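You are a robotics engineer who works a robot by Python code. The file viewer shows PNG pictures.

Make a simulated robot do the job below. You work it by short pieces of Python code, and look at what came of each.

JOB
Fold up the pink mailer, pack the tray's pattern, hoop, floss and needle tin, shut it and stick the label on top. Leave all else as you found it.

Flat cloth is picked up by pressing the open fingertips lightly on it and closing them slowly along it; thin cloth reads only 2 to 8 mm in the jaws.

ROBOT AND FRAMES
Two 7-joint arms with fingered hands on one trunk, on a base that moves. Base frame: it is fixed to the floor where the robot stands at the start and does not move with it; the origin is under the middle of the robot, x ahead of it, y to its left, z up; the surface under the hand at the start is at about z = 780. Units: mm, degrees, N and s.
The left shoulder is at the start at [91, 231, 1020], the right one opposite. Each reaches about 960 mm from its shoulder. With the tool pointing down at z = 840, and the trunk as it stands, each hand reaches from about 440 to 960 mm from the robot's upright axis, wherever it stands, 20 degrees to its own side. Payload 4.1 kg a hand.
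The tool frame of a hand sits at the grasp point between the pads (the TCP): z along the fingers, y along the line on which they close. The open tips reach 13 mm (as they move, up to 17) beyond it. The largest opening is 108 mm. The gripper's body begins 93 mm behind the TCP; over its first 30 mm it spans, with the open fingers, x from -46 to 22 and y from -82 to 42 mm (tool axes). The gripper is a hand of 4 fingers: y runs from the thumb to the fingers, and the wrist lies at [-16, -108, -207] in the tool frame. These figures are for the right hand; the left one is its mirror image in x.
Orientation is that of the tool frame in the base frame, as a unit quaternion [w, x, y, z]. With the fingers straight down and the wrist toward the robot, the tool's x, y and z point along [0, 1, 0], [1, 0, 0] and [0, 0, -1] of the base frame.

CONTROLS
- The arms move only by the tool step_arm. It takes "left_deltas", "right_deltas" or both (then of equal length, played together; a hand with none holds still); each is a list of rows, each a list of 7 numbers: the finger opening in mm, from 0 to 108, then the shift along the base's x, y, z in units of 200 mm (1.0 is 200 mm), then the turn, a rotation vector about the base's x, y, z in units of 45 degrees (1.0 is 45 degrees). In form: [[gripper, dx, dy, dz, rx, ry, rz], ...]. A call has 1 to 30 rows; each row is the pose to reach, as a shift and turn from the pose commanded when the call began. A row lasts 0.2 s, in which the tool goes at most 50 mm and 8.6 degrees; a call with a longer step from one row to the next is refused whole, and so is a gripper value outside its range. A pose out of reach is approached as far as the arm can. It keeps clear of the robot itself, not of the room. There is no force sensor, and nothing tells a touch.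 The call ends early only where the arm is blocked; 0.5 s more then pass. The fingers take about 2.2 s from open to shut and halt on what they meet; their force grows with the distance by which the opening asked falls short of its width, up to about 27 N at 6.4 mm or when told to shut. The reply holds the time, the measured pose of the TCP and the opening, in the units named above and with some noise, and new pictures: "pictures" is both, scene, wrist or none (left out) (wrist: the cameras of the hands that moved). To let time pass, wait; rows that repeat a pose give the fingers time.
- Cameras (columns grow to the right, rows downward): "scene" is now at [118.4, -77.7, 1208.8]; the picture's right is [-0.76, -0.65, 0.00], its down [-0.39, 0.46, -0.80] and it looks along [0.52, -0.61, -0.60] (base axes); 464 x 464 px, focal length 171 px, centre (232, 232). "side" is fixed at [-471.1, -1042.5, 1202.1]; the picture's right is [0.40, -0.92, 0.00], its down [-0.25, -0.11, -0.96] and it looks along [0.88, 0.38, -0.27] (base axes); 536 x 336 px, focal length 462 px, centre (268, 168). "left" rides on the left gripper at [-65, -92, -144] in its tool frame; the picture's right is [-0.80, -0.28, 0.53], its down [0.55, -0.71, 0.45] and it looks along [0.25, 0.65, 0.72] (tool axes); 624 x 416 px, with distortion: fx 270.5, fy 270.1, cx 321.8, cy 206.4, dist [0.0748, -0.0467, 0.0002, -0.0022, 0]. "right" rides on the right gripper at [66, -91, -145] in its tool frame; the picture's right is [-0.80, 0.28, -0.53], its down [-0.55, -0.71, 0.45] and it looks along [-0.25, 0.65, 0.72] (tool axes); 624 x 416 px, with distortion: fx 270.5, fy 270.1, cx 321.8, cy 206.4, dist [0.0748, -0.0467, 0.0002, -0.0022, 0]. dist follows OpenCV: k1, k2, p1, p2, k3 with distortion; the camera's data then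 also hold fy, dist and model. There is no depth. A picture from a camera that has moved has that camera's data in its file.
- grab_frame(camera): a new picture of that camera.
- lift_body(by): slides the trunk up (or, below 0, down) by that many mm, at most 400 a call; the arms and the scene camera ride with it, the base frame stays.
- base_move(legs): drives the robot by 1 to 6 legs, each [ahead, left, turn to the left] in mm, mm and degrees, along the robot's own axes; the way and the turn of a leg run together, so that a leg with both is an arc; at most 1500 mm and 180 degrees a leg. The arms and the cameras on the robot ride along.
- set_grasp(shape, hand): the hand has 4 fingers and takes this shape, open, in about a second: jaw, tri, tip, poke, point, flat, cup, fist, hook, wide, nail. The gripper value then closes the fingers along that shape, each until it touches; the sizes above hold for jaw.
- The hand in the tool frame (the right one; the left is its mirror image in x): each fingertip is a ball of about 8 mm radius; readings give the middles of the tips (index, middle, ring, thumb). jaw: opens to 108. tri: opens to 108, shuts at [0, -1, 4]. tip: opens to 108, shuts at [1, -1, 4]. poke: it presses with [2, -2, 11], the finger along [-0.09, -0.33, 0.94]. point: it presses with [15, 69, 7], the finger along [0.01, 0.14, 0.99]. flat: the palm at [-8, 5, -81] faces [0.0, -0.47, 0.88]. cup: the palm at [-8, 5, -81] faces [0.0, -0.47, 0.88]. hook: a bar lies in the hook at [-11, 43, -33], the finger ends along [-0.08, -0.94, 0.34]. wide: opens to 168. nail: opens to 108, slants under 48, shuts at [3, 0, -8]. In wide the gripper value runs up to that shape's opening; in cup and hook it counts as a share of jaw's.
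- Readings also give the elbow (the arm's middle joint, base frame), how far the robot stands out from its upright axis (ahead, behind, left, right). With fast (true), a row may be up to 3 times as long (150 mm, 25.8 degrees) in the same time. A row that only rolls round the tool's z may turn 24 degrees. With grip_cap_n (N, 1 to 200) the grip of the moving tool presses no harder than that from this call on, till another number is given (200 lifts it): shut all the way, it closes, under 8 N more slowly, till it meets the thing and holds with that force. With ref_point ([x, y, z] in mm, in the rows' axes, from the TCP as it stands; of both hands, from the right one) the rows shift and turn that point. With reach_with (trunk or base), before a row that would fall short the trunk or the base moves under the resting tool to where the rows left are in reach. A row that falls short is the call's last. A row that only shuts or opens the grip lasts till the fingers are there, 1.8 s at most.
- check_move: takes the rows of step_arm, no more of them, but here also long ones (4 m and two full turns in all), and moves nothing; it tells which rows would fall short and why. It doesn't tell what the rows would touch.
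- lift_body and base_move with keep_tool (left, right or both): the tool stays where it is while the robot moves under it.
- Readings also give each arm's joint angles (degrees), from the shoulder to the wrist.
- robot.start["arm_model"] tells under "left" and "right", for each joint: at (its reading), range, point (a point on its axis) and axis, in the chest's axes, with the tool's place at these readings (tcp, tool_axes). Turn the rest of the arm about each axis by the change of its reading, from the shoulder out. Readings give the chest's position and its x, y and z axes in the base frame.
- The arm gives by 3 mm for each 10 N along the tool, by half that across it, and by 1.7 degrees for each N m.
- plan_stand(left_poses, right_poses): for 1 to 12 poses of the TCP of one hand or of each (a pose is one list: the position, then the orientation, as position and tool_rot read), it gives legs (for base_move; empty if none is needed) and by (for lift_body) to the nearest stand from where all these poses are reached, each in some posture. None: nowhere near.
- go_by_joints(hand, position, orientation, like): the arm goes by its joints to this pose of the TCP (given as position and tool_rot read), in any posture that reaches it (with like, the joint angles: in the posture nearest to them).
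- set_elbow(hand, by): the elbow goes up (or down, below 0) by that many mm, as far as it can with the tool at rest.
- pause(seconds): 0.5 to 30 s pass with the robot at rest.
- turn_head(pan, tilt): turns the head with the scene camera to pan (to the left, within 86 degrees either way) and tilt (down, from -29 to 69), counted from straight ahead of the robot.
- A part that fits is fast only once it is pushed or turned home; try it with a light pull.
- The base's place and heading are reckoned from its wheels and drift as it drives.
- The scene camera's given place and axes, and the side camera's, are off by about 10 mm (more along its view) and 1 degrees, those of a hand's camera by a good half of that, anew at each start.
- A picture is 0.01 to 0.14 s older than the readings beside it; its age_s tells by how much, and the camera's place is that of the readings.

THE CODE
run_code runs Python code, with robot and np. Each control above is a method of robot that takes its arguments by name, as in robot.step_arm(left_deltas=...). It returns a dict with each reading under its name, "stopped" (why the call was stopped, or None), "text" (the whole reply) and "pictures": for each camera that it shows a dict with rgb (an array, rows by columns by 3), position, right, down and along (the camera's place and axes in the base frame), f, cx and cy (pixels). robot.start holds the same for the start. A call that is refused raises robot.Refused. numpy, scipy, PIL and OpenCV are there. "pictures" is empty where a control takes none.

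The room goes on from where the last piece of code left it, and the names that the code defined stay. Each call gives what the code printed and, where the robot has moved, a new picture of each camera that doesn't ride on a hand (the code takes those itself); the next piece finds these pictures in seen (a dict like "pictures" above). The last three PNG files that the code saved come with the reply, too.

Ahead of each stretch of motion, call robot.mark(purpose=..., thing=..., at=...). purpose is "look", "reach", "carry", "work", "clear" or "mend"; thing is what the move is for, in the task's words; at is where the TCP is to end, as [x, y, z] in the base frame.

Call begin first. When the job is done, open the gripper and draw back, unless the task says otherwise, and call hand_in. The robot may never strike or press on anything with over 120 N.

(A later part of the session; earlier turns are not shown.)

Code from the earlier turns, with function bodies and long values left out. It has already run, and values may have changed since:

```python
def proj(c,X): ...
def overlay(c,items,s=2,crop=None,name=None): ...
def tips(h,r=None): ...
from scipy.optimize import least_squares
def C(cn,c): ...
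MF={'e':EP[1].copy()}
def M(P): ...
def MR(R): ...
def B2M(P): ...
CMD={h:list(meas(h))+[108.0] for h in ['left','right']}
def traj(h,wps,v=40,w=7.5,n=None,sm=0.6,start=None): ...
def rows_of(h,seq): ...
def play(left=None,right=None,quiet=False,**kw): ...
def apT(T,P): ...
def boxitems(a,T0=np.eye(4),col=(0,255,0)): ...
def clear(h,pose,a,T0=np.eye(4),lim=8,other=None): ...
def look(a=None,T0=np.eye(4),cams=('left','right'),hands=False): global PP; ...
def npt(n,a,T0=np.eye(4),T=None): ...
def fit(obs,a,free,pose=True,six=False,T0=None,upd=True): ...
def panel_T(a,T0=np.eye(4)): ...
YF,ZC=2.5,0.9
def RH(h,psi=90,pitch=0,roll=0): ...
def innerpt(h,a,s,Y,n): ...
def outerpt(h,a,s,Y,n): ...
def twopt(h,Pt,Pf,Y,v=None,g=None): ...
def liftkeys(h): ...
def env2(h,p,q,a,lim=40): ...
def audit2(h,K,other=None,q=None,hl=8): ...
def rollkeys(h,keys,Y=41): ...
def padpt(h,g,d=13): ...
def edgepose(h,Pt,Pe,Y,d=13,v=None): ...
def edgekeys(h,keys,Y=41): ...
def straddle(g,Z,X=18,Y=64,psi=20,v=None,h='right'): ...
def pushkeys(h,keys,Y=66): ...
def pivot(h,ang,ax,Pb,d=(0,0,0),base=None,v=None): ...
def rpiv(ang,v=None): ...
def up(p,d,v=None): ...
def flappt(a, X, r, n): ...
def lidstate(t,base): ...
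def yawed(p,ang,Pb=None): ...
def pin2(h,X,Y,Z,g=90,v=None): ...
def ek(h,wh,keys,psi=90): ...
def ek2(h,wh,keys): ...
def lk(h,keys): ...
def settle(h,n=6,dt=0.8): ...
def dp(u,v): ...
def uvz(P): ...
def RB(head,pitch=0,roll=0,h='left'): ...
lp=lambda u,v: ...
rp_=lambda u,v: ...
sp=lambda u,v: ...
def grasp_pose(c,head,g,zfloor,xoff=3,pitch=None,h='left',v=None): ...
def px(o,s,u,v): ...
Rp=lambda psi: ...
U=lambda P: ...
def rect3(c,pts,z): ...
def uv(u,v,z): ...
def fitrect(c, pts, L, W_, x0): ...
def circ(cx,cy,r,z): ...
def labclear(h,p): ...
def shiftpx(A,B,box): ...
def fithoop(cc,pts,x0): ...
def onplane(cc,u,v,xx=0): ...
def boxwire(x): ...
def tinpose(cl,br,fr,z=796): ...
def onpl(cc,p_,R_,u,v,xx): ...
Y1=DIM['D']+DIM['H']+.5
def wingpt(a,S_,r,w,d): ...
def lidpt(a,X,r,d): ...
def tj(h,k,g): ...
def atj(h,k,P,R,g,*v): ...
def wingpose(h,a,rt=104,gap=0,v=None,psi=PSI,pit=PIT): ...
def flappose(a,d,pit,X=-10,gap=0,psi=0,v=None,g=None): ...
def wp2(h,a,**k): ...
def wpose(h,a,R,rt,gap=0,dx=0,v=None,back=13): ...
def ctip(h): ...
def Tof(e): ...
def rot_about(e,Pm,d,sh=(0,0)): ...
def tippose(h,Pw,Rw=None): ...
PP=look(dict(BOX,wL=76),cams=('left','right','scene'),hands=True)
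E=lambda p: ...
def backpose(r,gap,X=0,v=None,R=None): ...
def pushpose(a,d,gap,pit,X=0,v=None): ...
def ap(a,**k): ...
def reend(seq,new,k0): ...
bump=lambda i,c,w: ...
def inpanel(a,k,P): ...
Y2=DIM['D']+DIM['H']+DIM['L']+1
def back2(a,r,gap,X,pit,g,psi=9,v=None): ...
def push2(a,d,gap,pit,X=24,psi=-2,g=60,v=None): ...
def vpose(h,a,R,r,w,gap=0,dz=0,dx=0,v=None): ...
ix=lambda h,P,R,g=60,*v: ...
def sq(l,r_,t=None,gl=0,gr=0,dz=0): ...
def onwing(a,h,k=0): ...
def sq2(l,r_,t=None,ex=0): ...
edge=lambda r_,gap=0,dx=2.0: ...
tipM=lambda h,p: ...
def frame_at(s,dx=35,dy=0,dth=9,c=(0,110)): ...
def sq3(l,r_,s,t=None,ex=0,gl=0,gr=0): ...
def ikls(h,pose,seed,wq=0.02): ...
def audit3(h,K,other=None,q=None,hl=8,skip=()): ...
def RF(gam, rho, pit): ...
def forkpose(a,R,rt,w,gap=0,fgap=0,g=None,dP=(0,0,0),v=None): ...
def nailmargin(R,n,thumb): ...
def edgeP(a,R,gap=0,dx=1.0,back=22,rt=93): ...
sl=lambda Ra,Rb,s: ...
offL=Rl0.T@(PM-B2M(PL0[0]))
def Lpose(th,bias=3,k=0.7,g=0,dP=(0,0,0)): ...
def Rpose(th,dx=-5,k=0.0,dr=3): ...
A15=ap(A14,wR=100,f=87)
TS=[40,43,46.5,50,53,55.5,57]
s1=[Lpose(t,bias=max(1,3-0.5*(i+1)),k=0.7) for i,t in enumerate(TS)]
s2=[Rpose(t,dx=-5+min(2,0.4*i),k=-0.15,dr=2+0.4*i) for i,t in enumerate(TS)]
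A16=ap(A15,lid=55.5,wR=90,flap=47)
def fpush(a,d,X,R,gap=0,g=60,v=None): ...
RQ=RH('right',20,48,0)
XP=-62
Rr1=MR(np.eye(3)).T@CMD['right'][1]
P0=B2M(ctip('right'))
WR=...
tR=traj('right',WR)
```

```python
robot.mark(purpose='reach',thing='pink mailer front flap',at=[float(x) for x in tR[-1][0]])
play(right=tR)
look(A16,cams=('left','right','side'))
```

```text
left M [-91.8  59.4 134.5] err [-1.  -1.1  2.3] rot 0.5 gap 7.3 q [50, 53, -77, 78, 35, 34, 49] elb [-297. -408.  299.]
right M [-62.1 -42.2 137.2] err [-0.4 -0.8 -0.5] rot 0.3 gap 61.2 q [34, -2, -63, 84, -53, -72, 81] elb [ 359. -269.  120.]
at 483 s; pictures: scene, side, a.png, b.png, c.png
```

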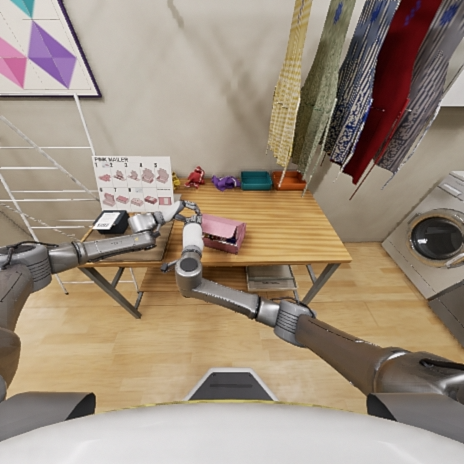

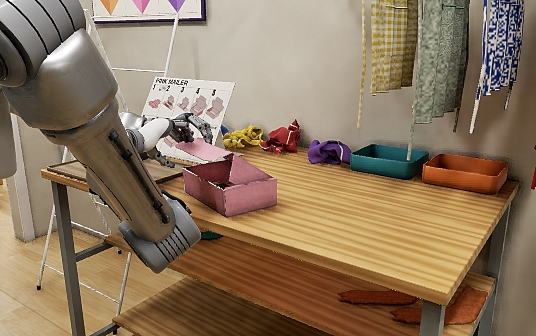

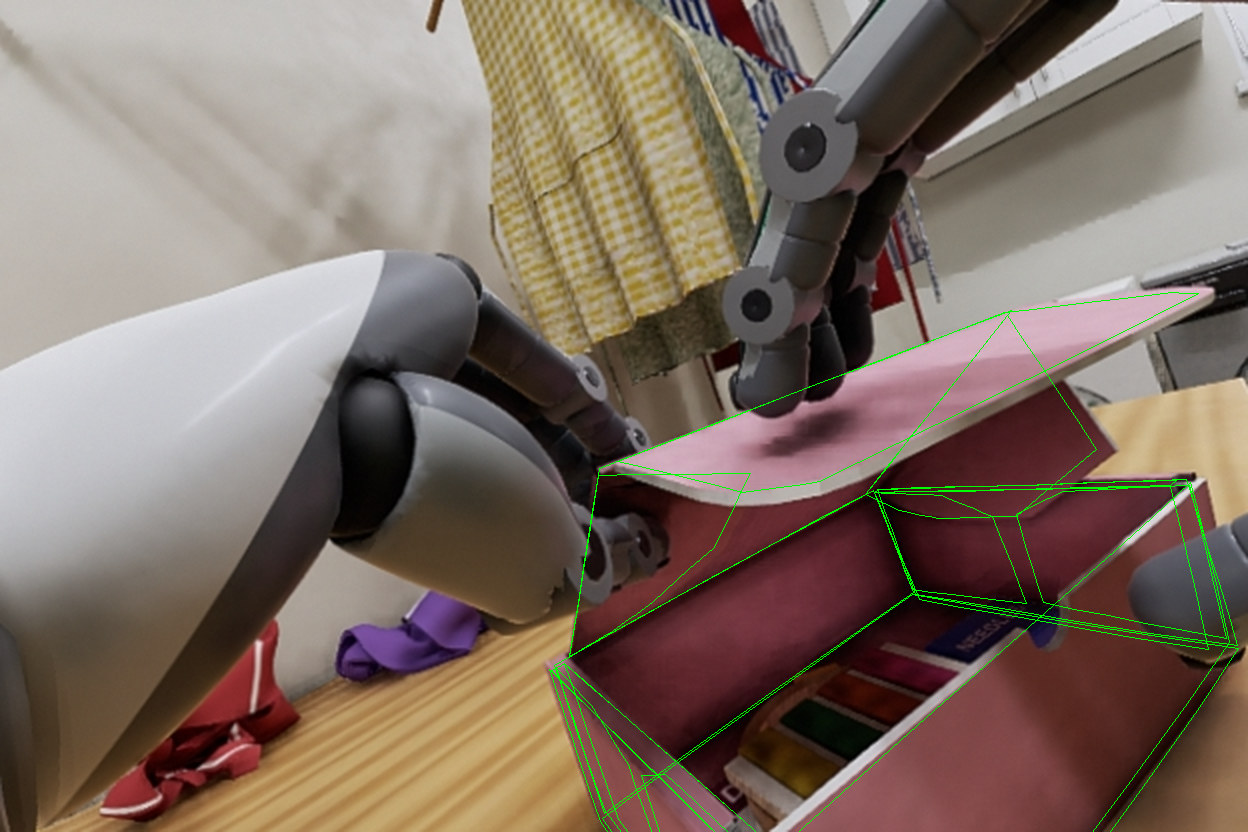

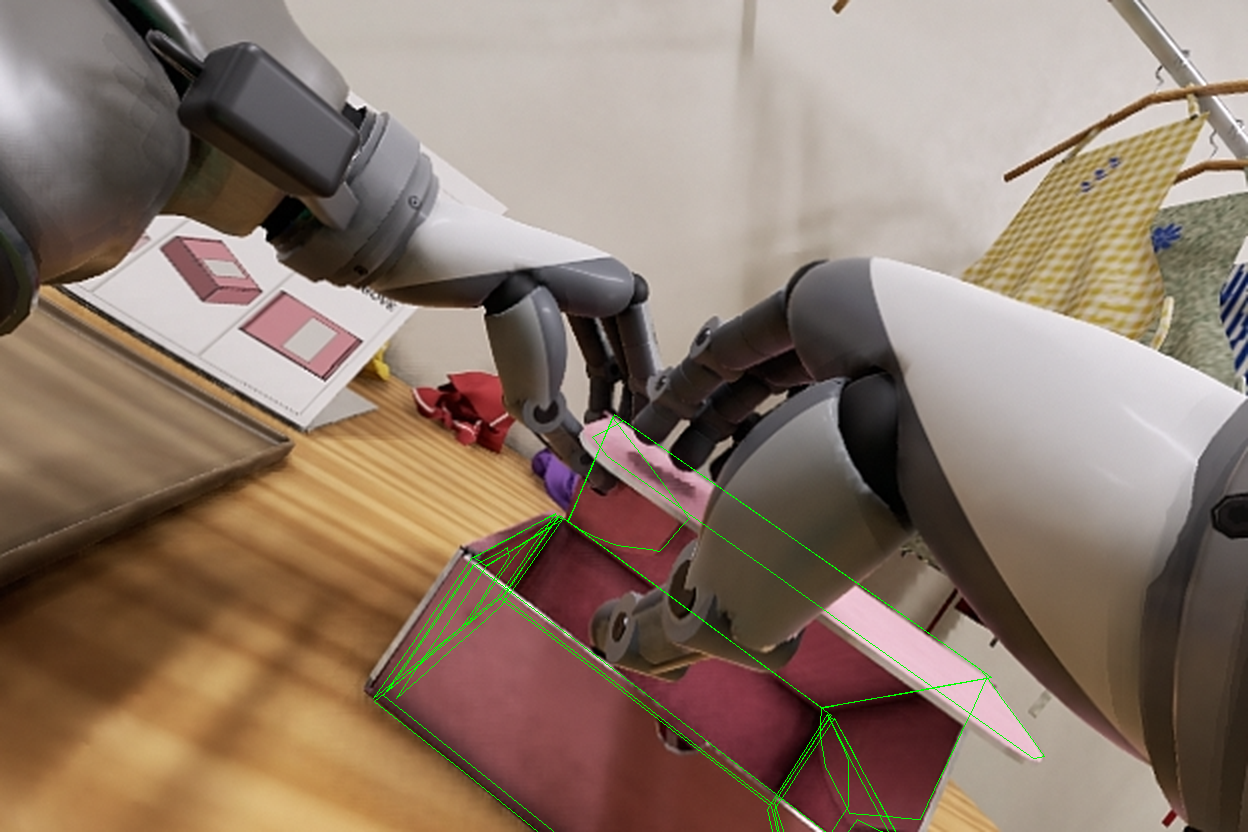

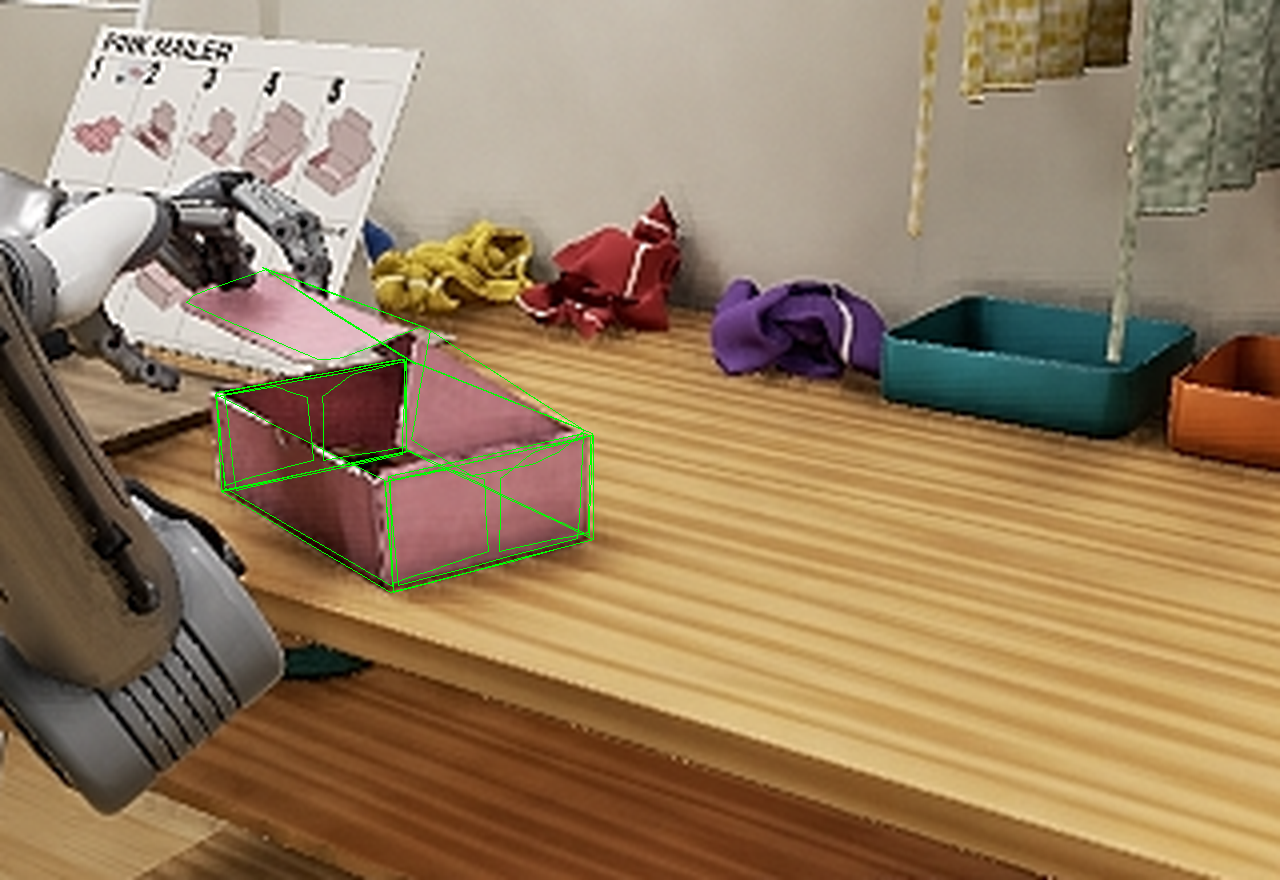

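```python
FS=[(47,2),(51,0),(58,0),(66,0),(74,0),(82,0),(90,0),(97,0),(102,0),(105,0),(106,0)]
s2=[fpush(ap(A16,flap=f),np.interp(f,[47,106],[44,42]),XP,RQ,g_) for f,g_ in FS]
robot.mark(purpose='work',thing='pink mailer front flap',at=[float(x) for x in s2[-1][0]])
play(right=s2)
A17=ap(A16,flap=105); look(A17,cams=('left','right','side'))
```

```text
left M [-92.   60.7 130.3] err [-1.1  0.2 -1.9] rot 0.5 gap 4.2 q [50, 52, -77, 78, 35, 34, 49] elb [-296. -410.  300.]
right M [-60.8 -26.3  98.6] err [ 0.9 -2.4  2.5] rot 0.4 gap 61.2 q [33, -1, -64, 77, -56, -68, 88] elb [ 364. -269.  117.]
at 485 s; pictures: scene, side, a.png, b.png, c.png
```

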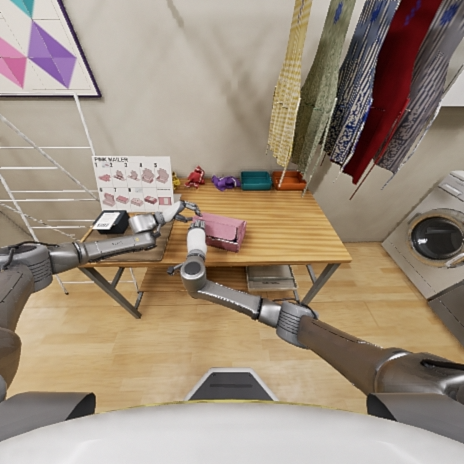

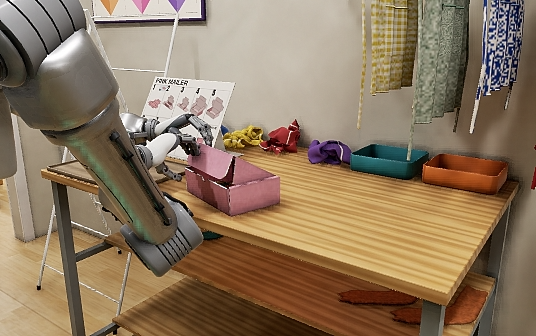

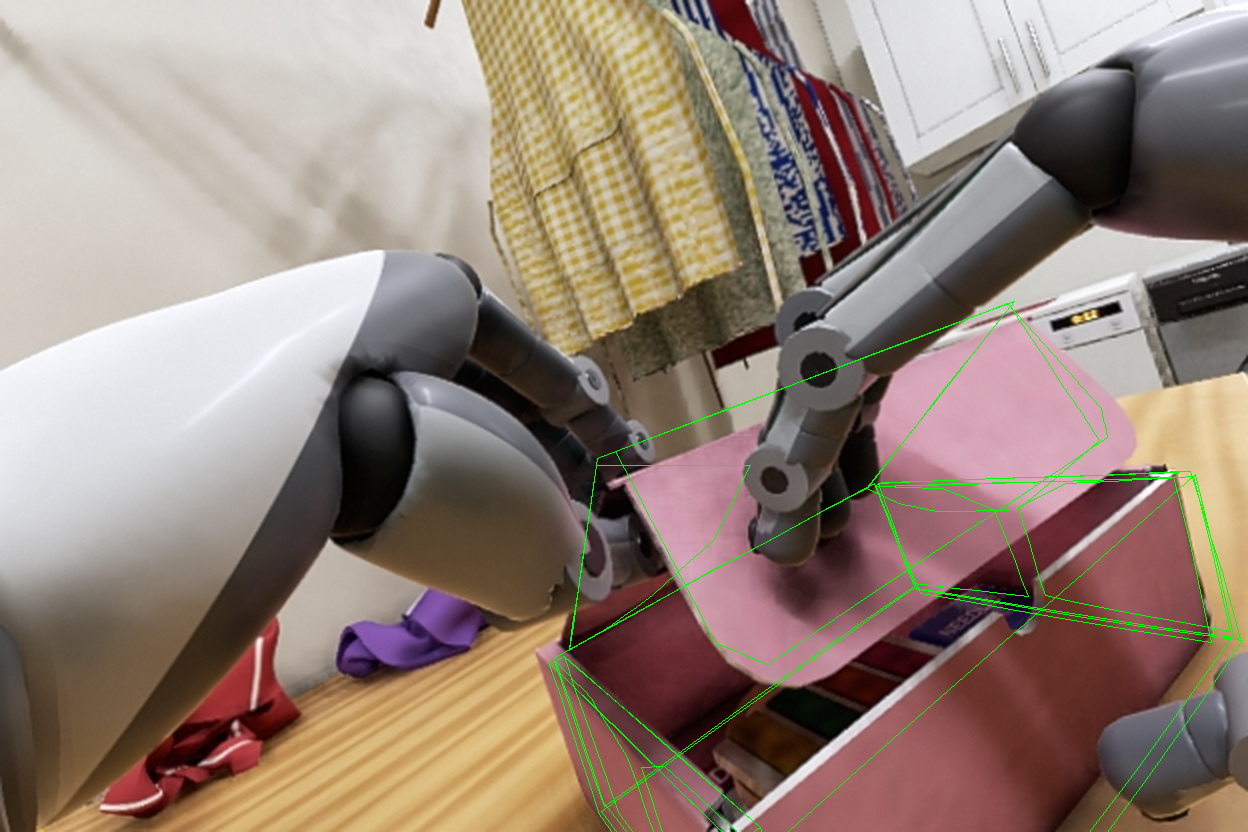

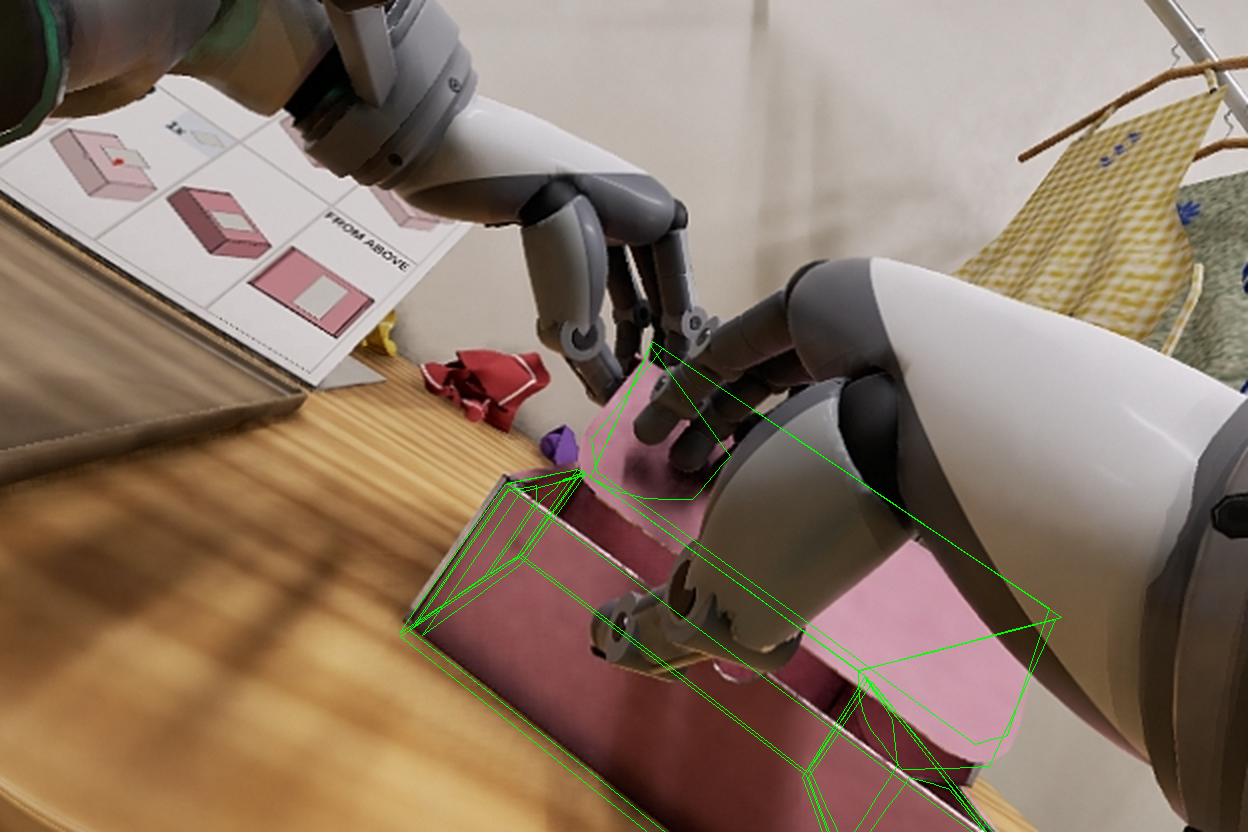

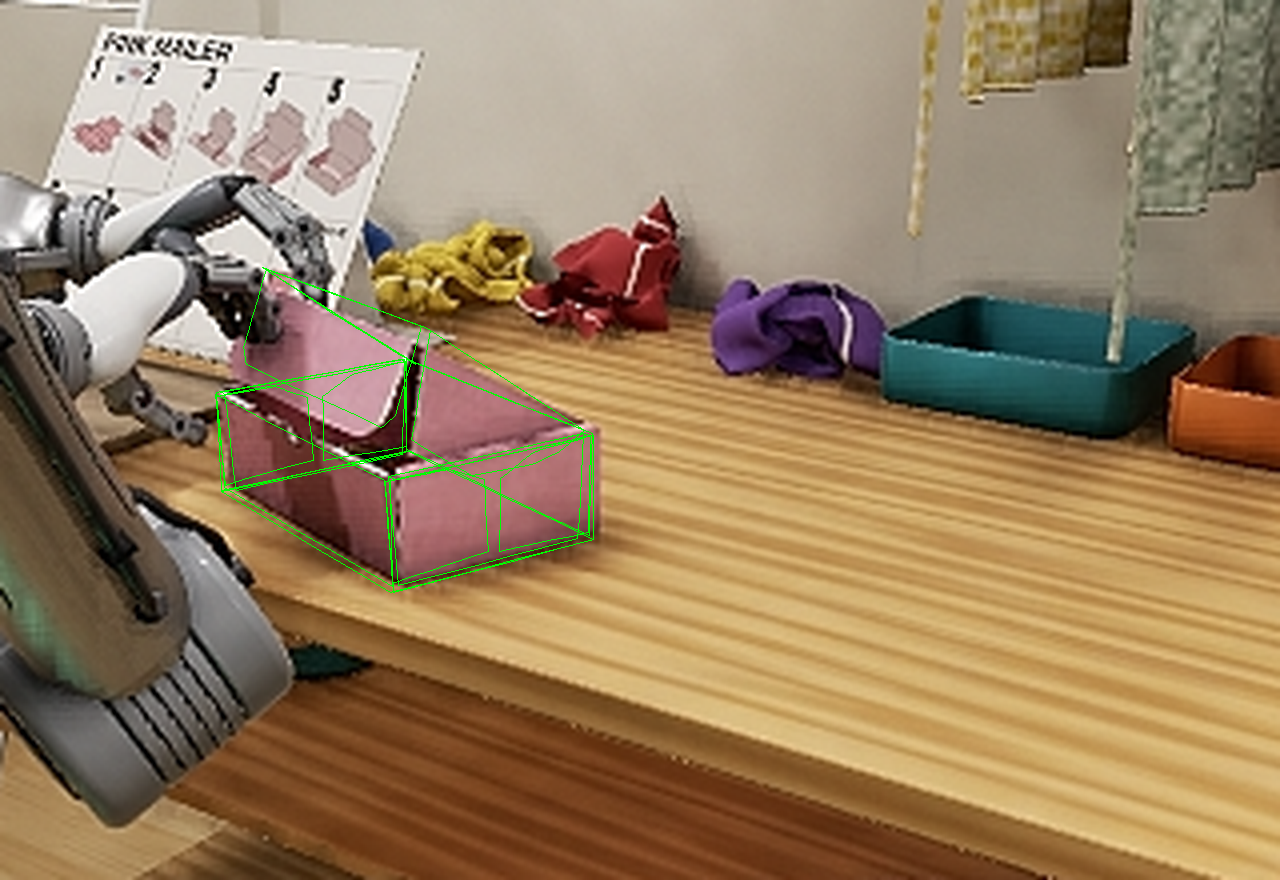

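```python
look(None,cams=('left','right','side'))
print([B2M(t).round(1) for t in tips('left')],[B2M(t).round(1) for t in tips('right')])
```

```text
[array([-81. ,  61.3, 136. ]), array([-94.8,  71.8, 132. ]), array([-110.6,   81.8,  126.8]), array([-91.6,  55.6, 121. ])] [array([-79.5,  -2.3, 124. ]), array([-61.2,   3. , 123.7]), array([-42.9,   7.2, 127.1]), array([-49. , -47.6,  68.1])]
at 485 s; pictures: a.png, b.png, c.png
```

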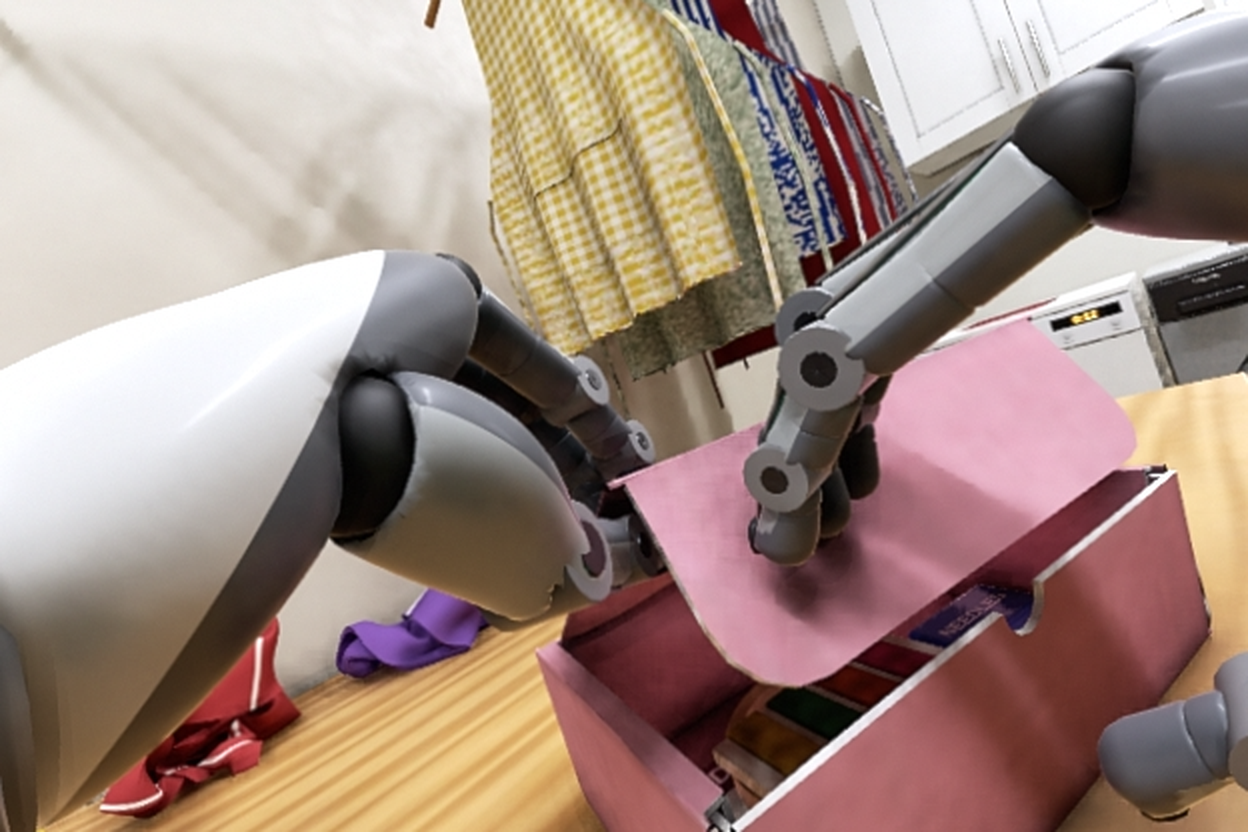

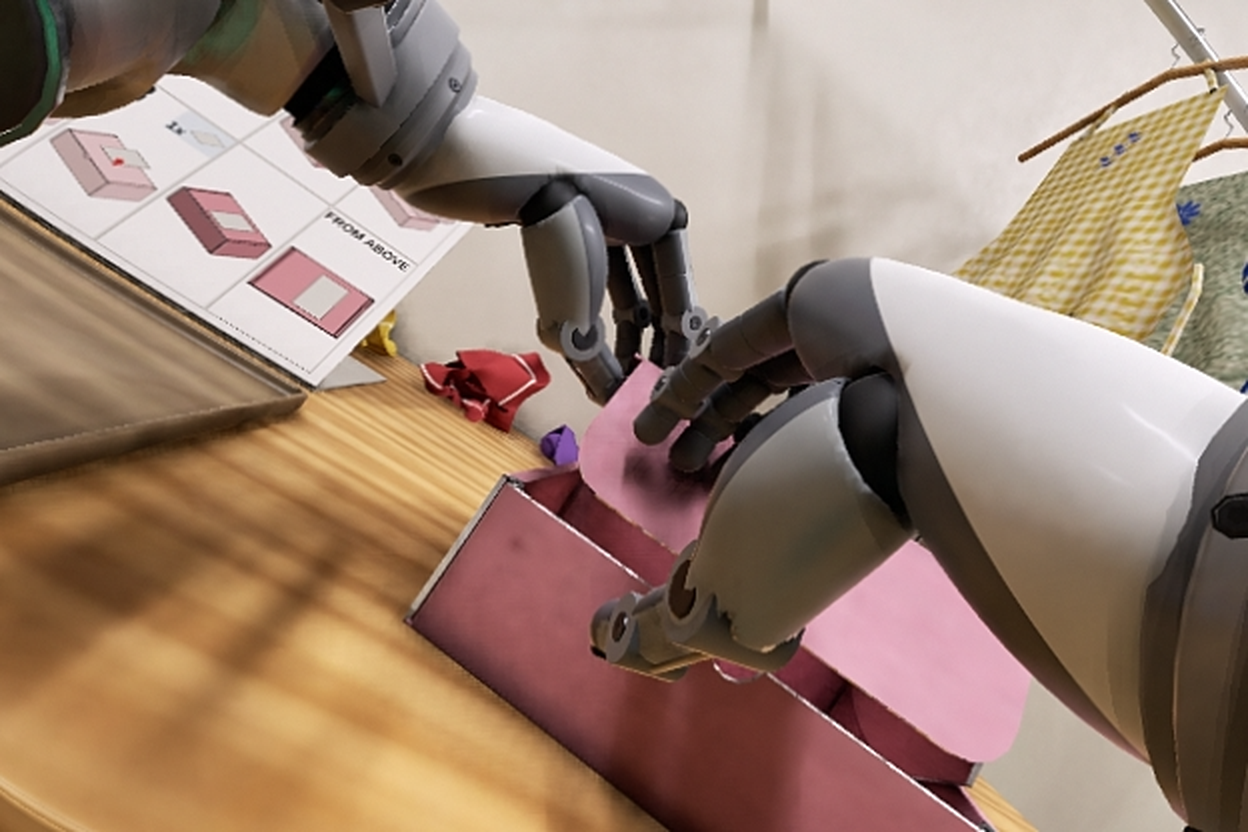

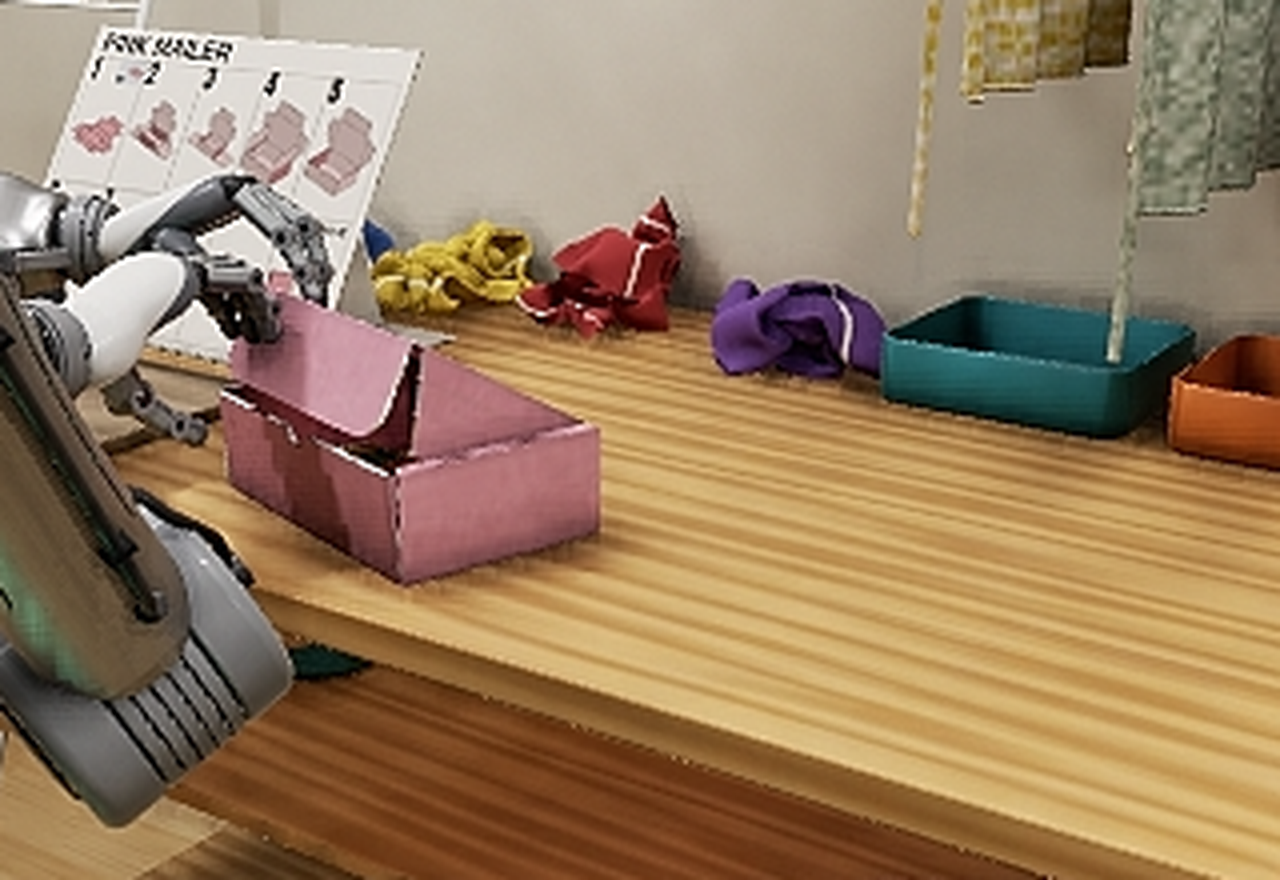

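```python
E_f=MF['e'].copy()
oL=('left',PP['left'],{'Lf0-':(624,484),'Rf0-':(1029,319),'ReF4-':(1177,474),'Rn-':(1044,585),'Ln-':(1003,614),'LoB-':(535,651),'RF-':(1210,634)},(0,0),2)
oR=('right',PP['right'],{'Lf0-':(646,359),'LeF4-':(509,481),'LF-':(404,622),'Rw2=':(975,786)},(0,0),2)
oS=('side',PP['side'],{'RF-':(402,583),'RB-':(599,531),'LF-':(228,484),'Rf0-':(413,346)},(130,70),4)
A17=ap(A16,lid=59,flap=90)
fit([oL,oR,oS],A17,['lid','f'])
# flap angle and length from points along its free edge
edgepts={'left':[(830,669),(900,627),(1000,555),(1100,483)],'right':[(620,510),(680,555),(830,661),(900,718),(940,748)],'side':[(130+270/4,70+399/4),(130+320/4,70+424/4),(130+350/4,70+437/4)]}
def res(x):
    r=[]
    for c,L in edgepts.items():
        cam=C(c,PP[c]); pts=np.array([proj(cam,M([X,x[0],x[1]])) for X in np.linspace(-100,100,400)])
        for uv_ in L:
            u_=np.array(uv_)/(2 if c!='side' else 1); r.append(np.linalg.norm(pts-u_,axis=1).min())
    return r
s=least_squares(res,[5,88],diff_step=None,x_scale=5,method='trf',jac='3-point'); print('free edge Y,Z',s.x,np.round(s.fun,1))
H1=apT(panel_T(A17)['lid'],np.array([0,Y2,0])); d=s.x-H1[1:]; print('H1',H1,'len',np.linalg.norm(d),'alpha',np.degrees(np.arctan2(-d[0],d[1])),'wall top inner',npt('Rn',A17))
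A17['flap']=float(np.degrees(np.arctan2(-d[0],d[1]))-(A17['lid']+A17['b']-90)); print(A17['flap'])
print([(inpanel(A17,'lid',B2M(t))-[0,Y1,0]).round(1) for t in tips('left')]); print([(inpanel(A17,'flap',B2M(t))-[0,Y2,0]).round(1) for t in tips('right')])
for c,nm in zip(['left','right','side'],['a.png','b.png','c.png']):
    overlay(C(c,PP[c]),boxitems(A17),2 if c!='side' else 4,None if c!='side' else (130,70,450,290),nm)
```

```text
pose [ 499.2 -447.8  -31.1] shift in M [-1.1  4.2] dth -0.4 {'lid': np.float64(60.2), 'f': np.float64(88.9)} 
 rms 3.04 [(('left', 'Rf0-'), [-5.7, 2.5]), (('left', 'Ln-'), [-0.2, 3.3]), (('left', 'LoB-'), [4.5, 3.7]), (('left', 'RF-'), [10.1, 4.2]), (('right', 'Lf0-'), [1.7, 2.7]), (('right', 'LF-'), [0.2, 4.9]), (('right', 'Rw2='), [-3.1, -1.0])]
free edge Y,Z [-0.1 88.5] [2.7 0.9 0.8 0.6 0.5 0.2 1.4 0.9 1.2 1.6 1.7 1.3]
H1 [  0.  29. 147.] len 65.39960539973555 alpha 153.4954143296364 wall top inner [11.3  2.  71.2]
94.84189414060512
[array([-80.4, 114.1,  -4.9]), array([-94.2, 103.2,  -6.8]), array([-110.1,   92. ,   -7.6]), array([-90.9, 111.2,  10.9])]
[array([-78.4,  35.8, -21.1]), array([-60.1,  33.7, -16.1]), array([-41.8,  28.7, -13.7]), array([-47.5, 106. , -36.5])]
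at 485 s; pictures: a.png, b.png, c.png
```

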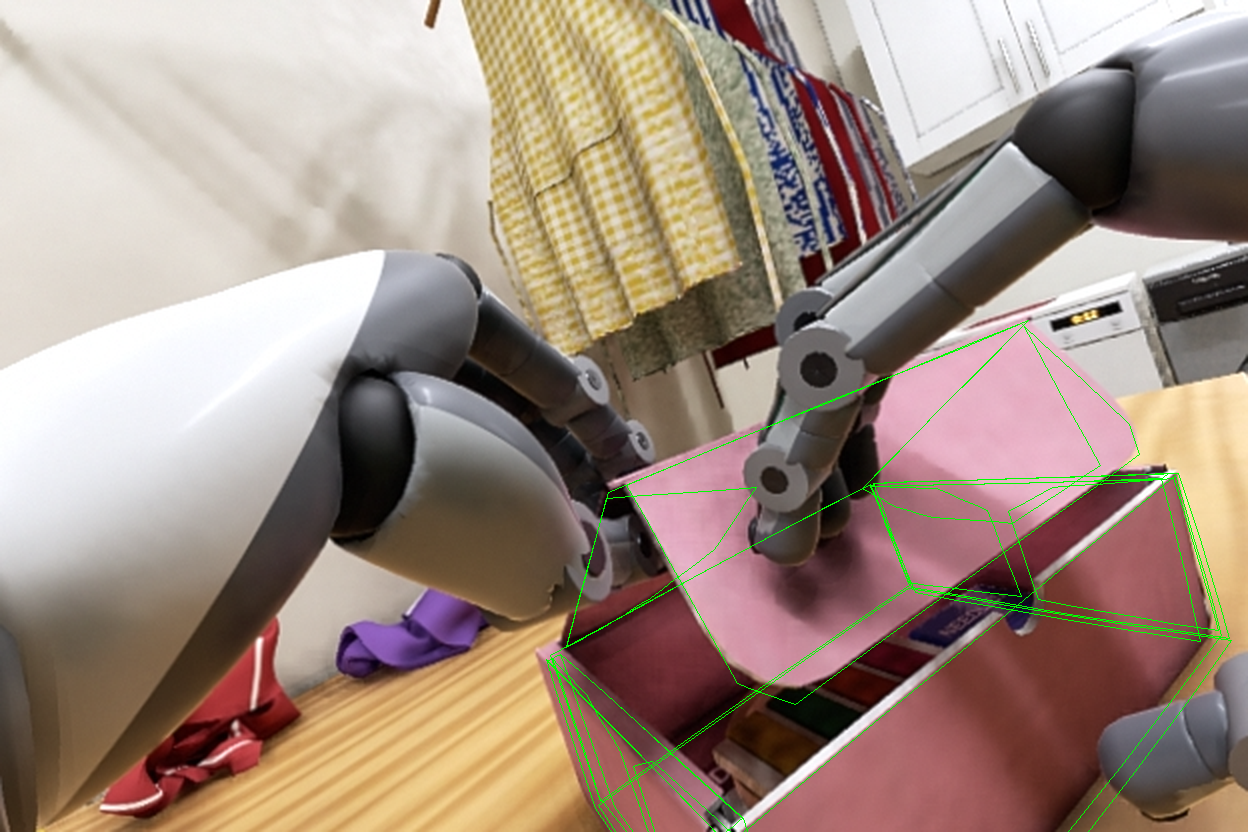

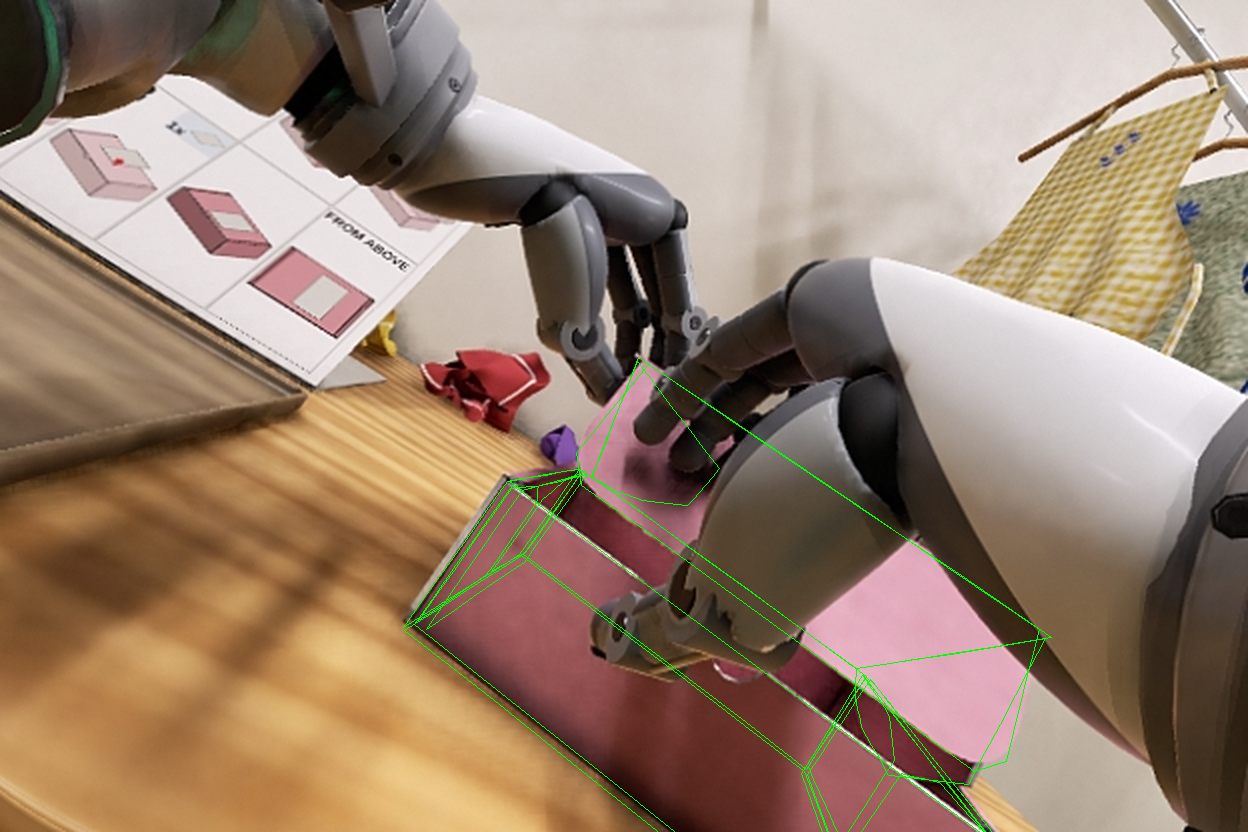

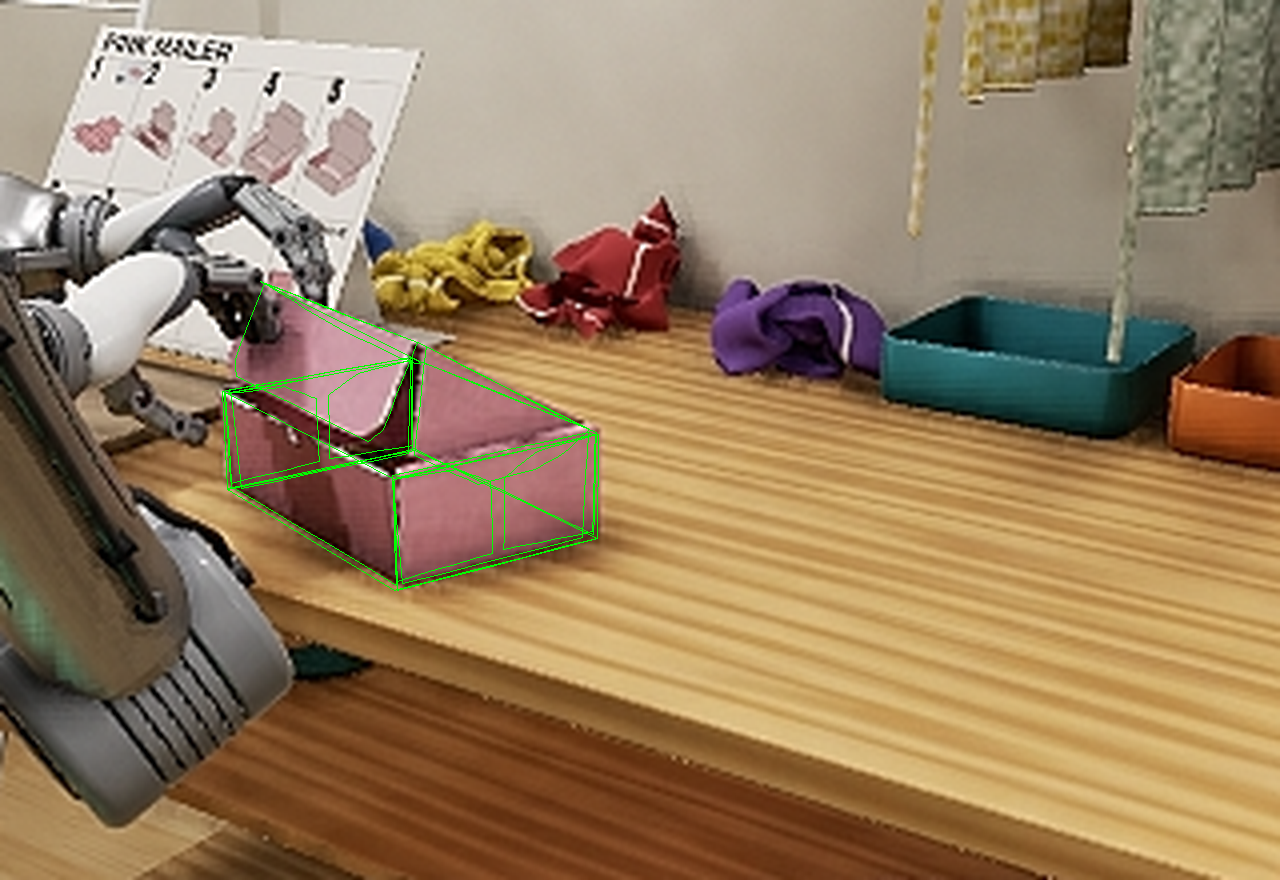

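```python
HL=apT(panel_T(A17)['b'],np.array([0,Y1,ZC])); TH0=A17['lid']; Rl0=MR(np.eye(3)).T@CMD['left'][1]; PM=B2M(CMD['left'][0])+Rl0@offL
Rq=MR(np.eye(3)).T@CMD['right'][1]
Pmid=B2M(CMD['right'][0])+Rq@tj('right','middle',60); loc=inpanel(A17,'flap',Pmid)-[0,Y2,0]; print(loc)
d_now=loc[1]; offn=(Pmid-(B2M(fpush(A17,d_now,loc[0],Rq)[0])+Rq@tj('right','middle',60)))@(-panel_T(A17)['flap'][:3,2]); print(offn)
def both(t,f,d,ex=0): 
    a=ap(A17,lid=t,flap=f); return Lpose(t,bias=0,k=0.3),fpush(a,d,loc[0],Rq,offn-ex),a
SQ=[both(*x) for x in [(60.2,96,d_now+2),(60.2,99,d_now+5),(60.4,102,42),(61,105,43),(62,106,43),(63,106.5,43)]]
audit3('right',[(SQ[-1][1],SQ[-1][2]),(both(70,104,41)[1],both(70,104,41)[2])],hl=14,other=SQ[-1][0]); audit3('left',[(both(71,104,41)[0],both(71,104,41)[2])],hl=14,skip=('lid','wL'))
robot.mark(purpose='work',thing='pink mailer front flap',at=[float(x) for x in SQ[-1][1][0]])
play(left=[s[0] for s in SQ],right=[s[1] for s in SQ])
A18=SQ[-1][2]; look(A18,cams=('left','right','side'))
```

```text
[-61.   34.  -12.4]
-1.8544507487309672
[-60. -28.  75.] 60 [33, -1, -64, 73, -57, -66, 92]  {} {'flap/index': 10.0, 'flap/middle': 3.2, 'flap/ring': 0.4}
[-60. -32.  60.] 60 [33, -1, -65, 71, -58, -66, 94]  {} {'f/index': 5.9, 'f/middle': 4.3, 'f/ring': 6.9, 'flap/index': 10.2, 'flap/middle': 3.3, 'flap/ring': 0.3}
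[-90.  46. 113.] 0 [47, 50, -76, 75, 34, 38, 45]  {} {'flap/thumb': 1.8}
left M [-90.5  53.7 127.9] err [-0.3  1.   0.4] rot 0.6 gap 4.7 q [49, 52, -76, 78, 35, 34, 48] elb [-292. -421.  296.]
right M [-59.9 -28.5  76.8] err [ 0.5 -0.9  1.5] rot 0.1 gap 61.2 q [33, -1, -64, 74, -57, -66, 91] elb [ 367. -272.  116.]
at 487 s; pictures: scene, side, a.png, b.png, c.png
```

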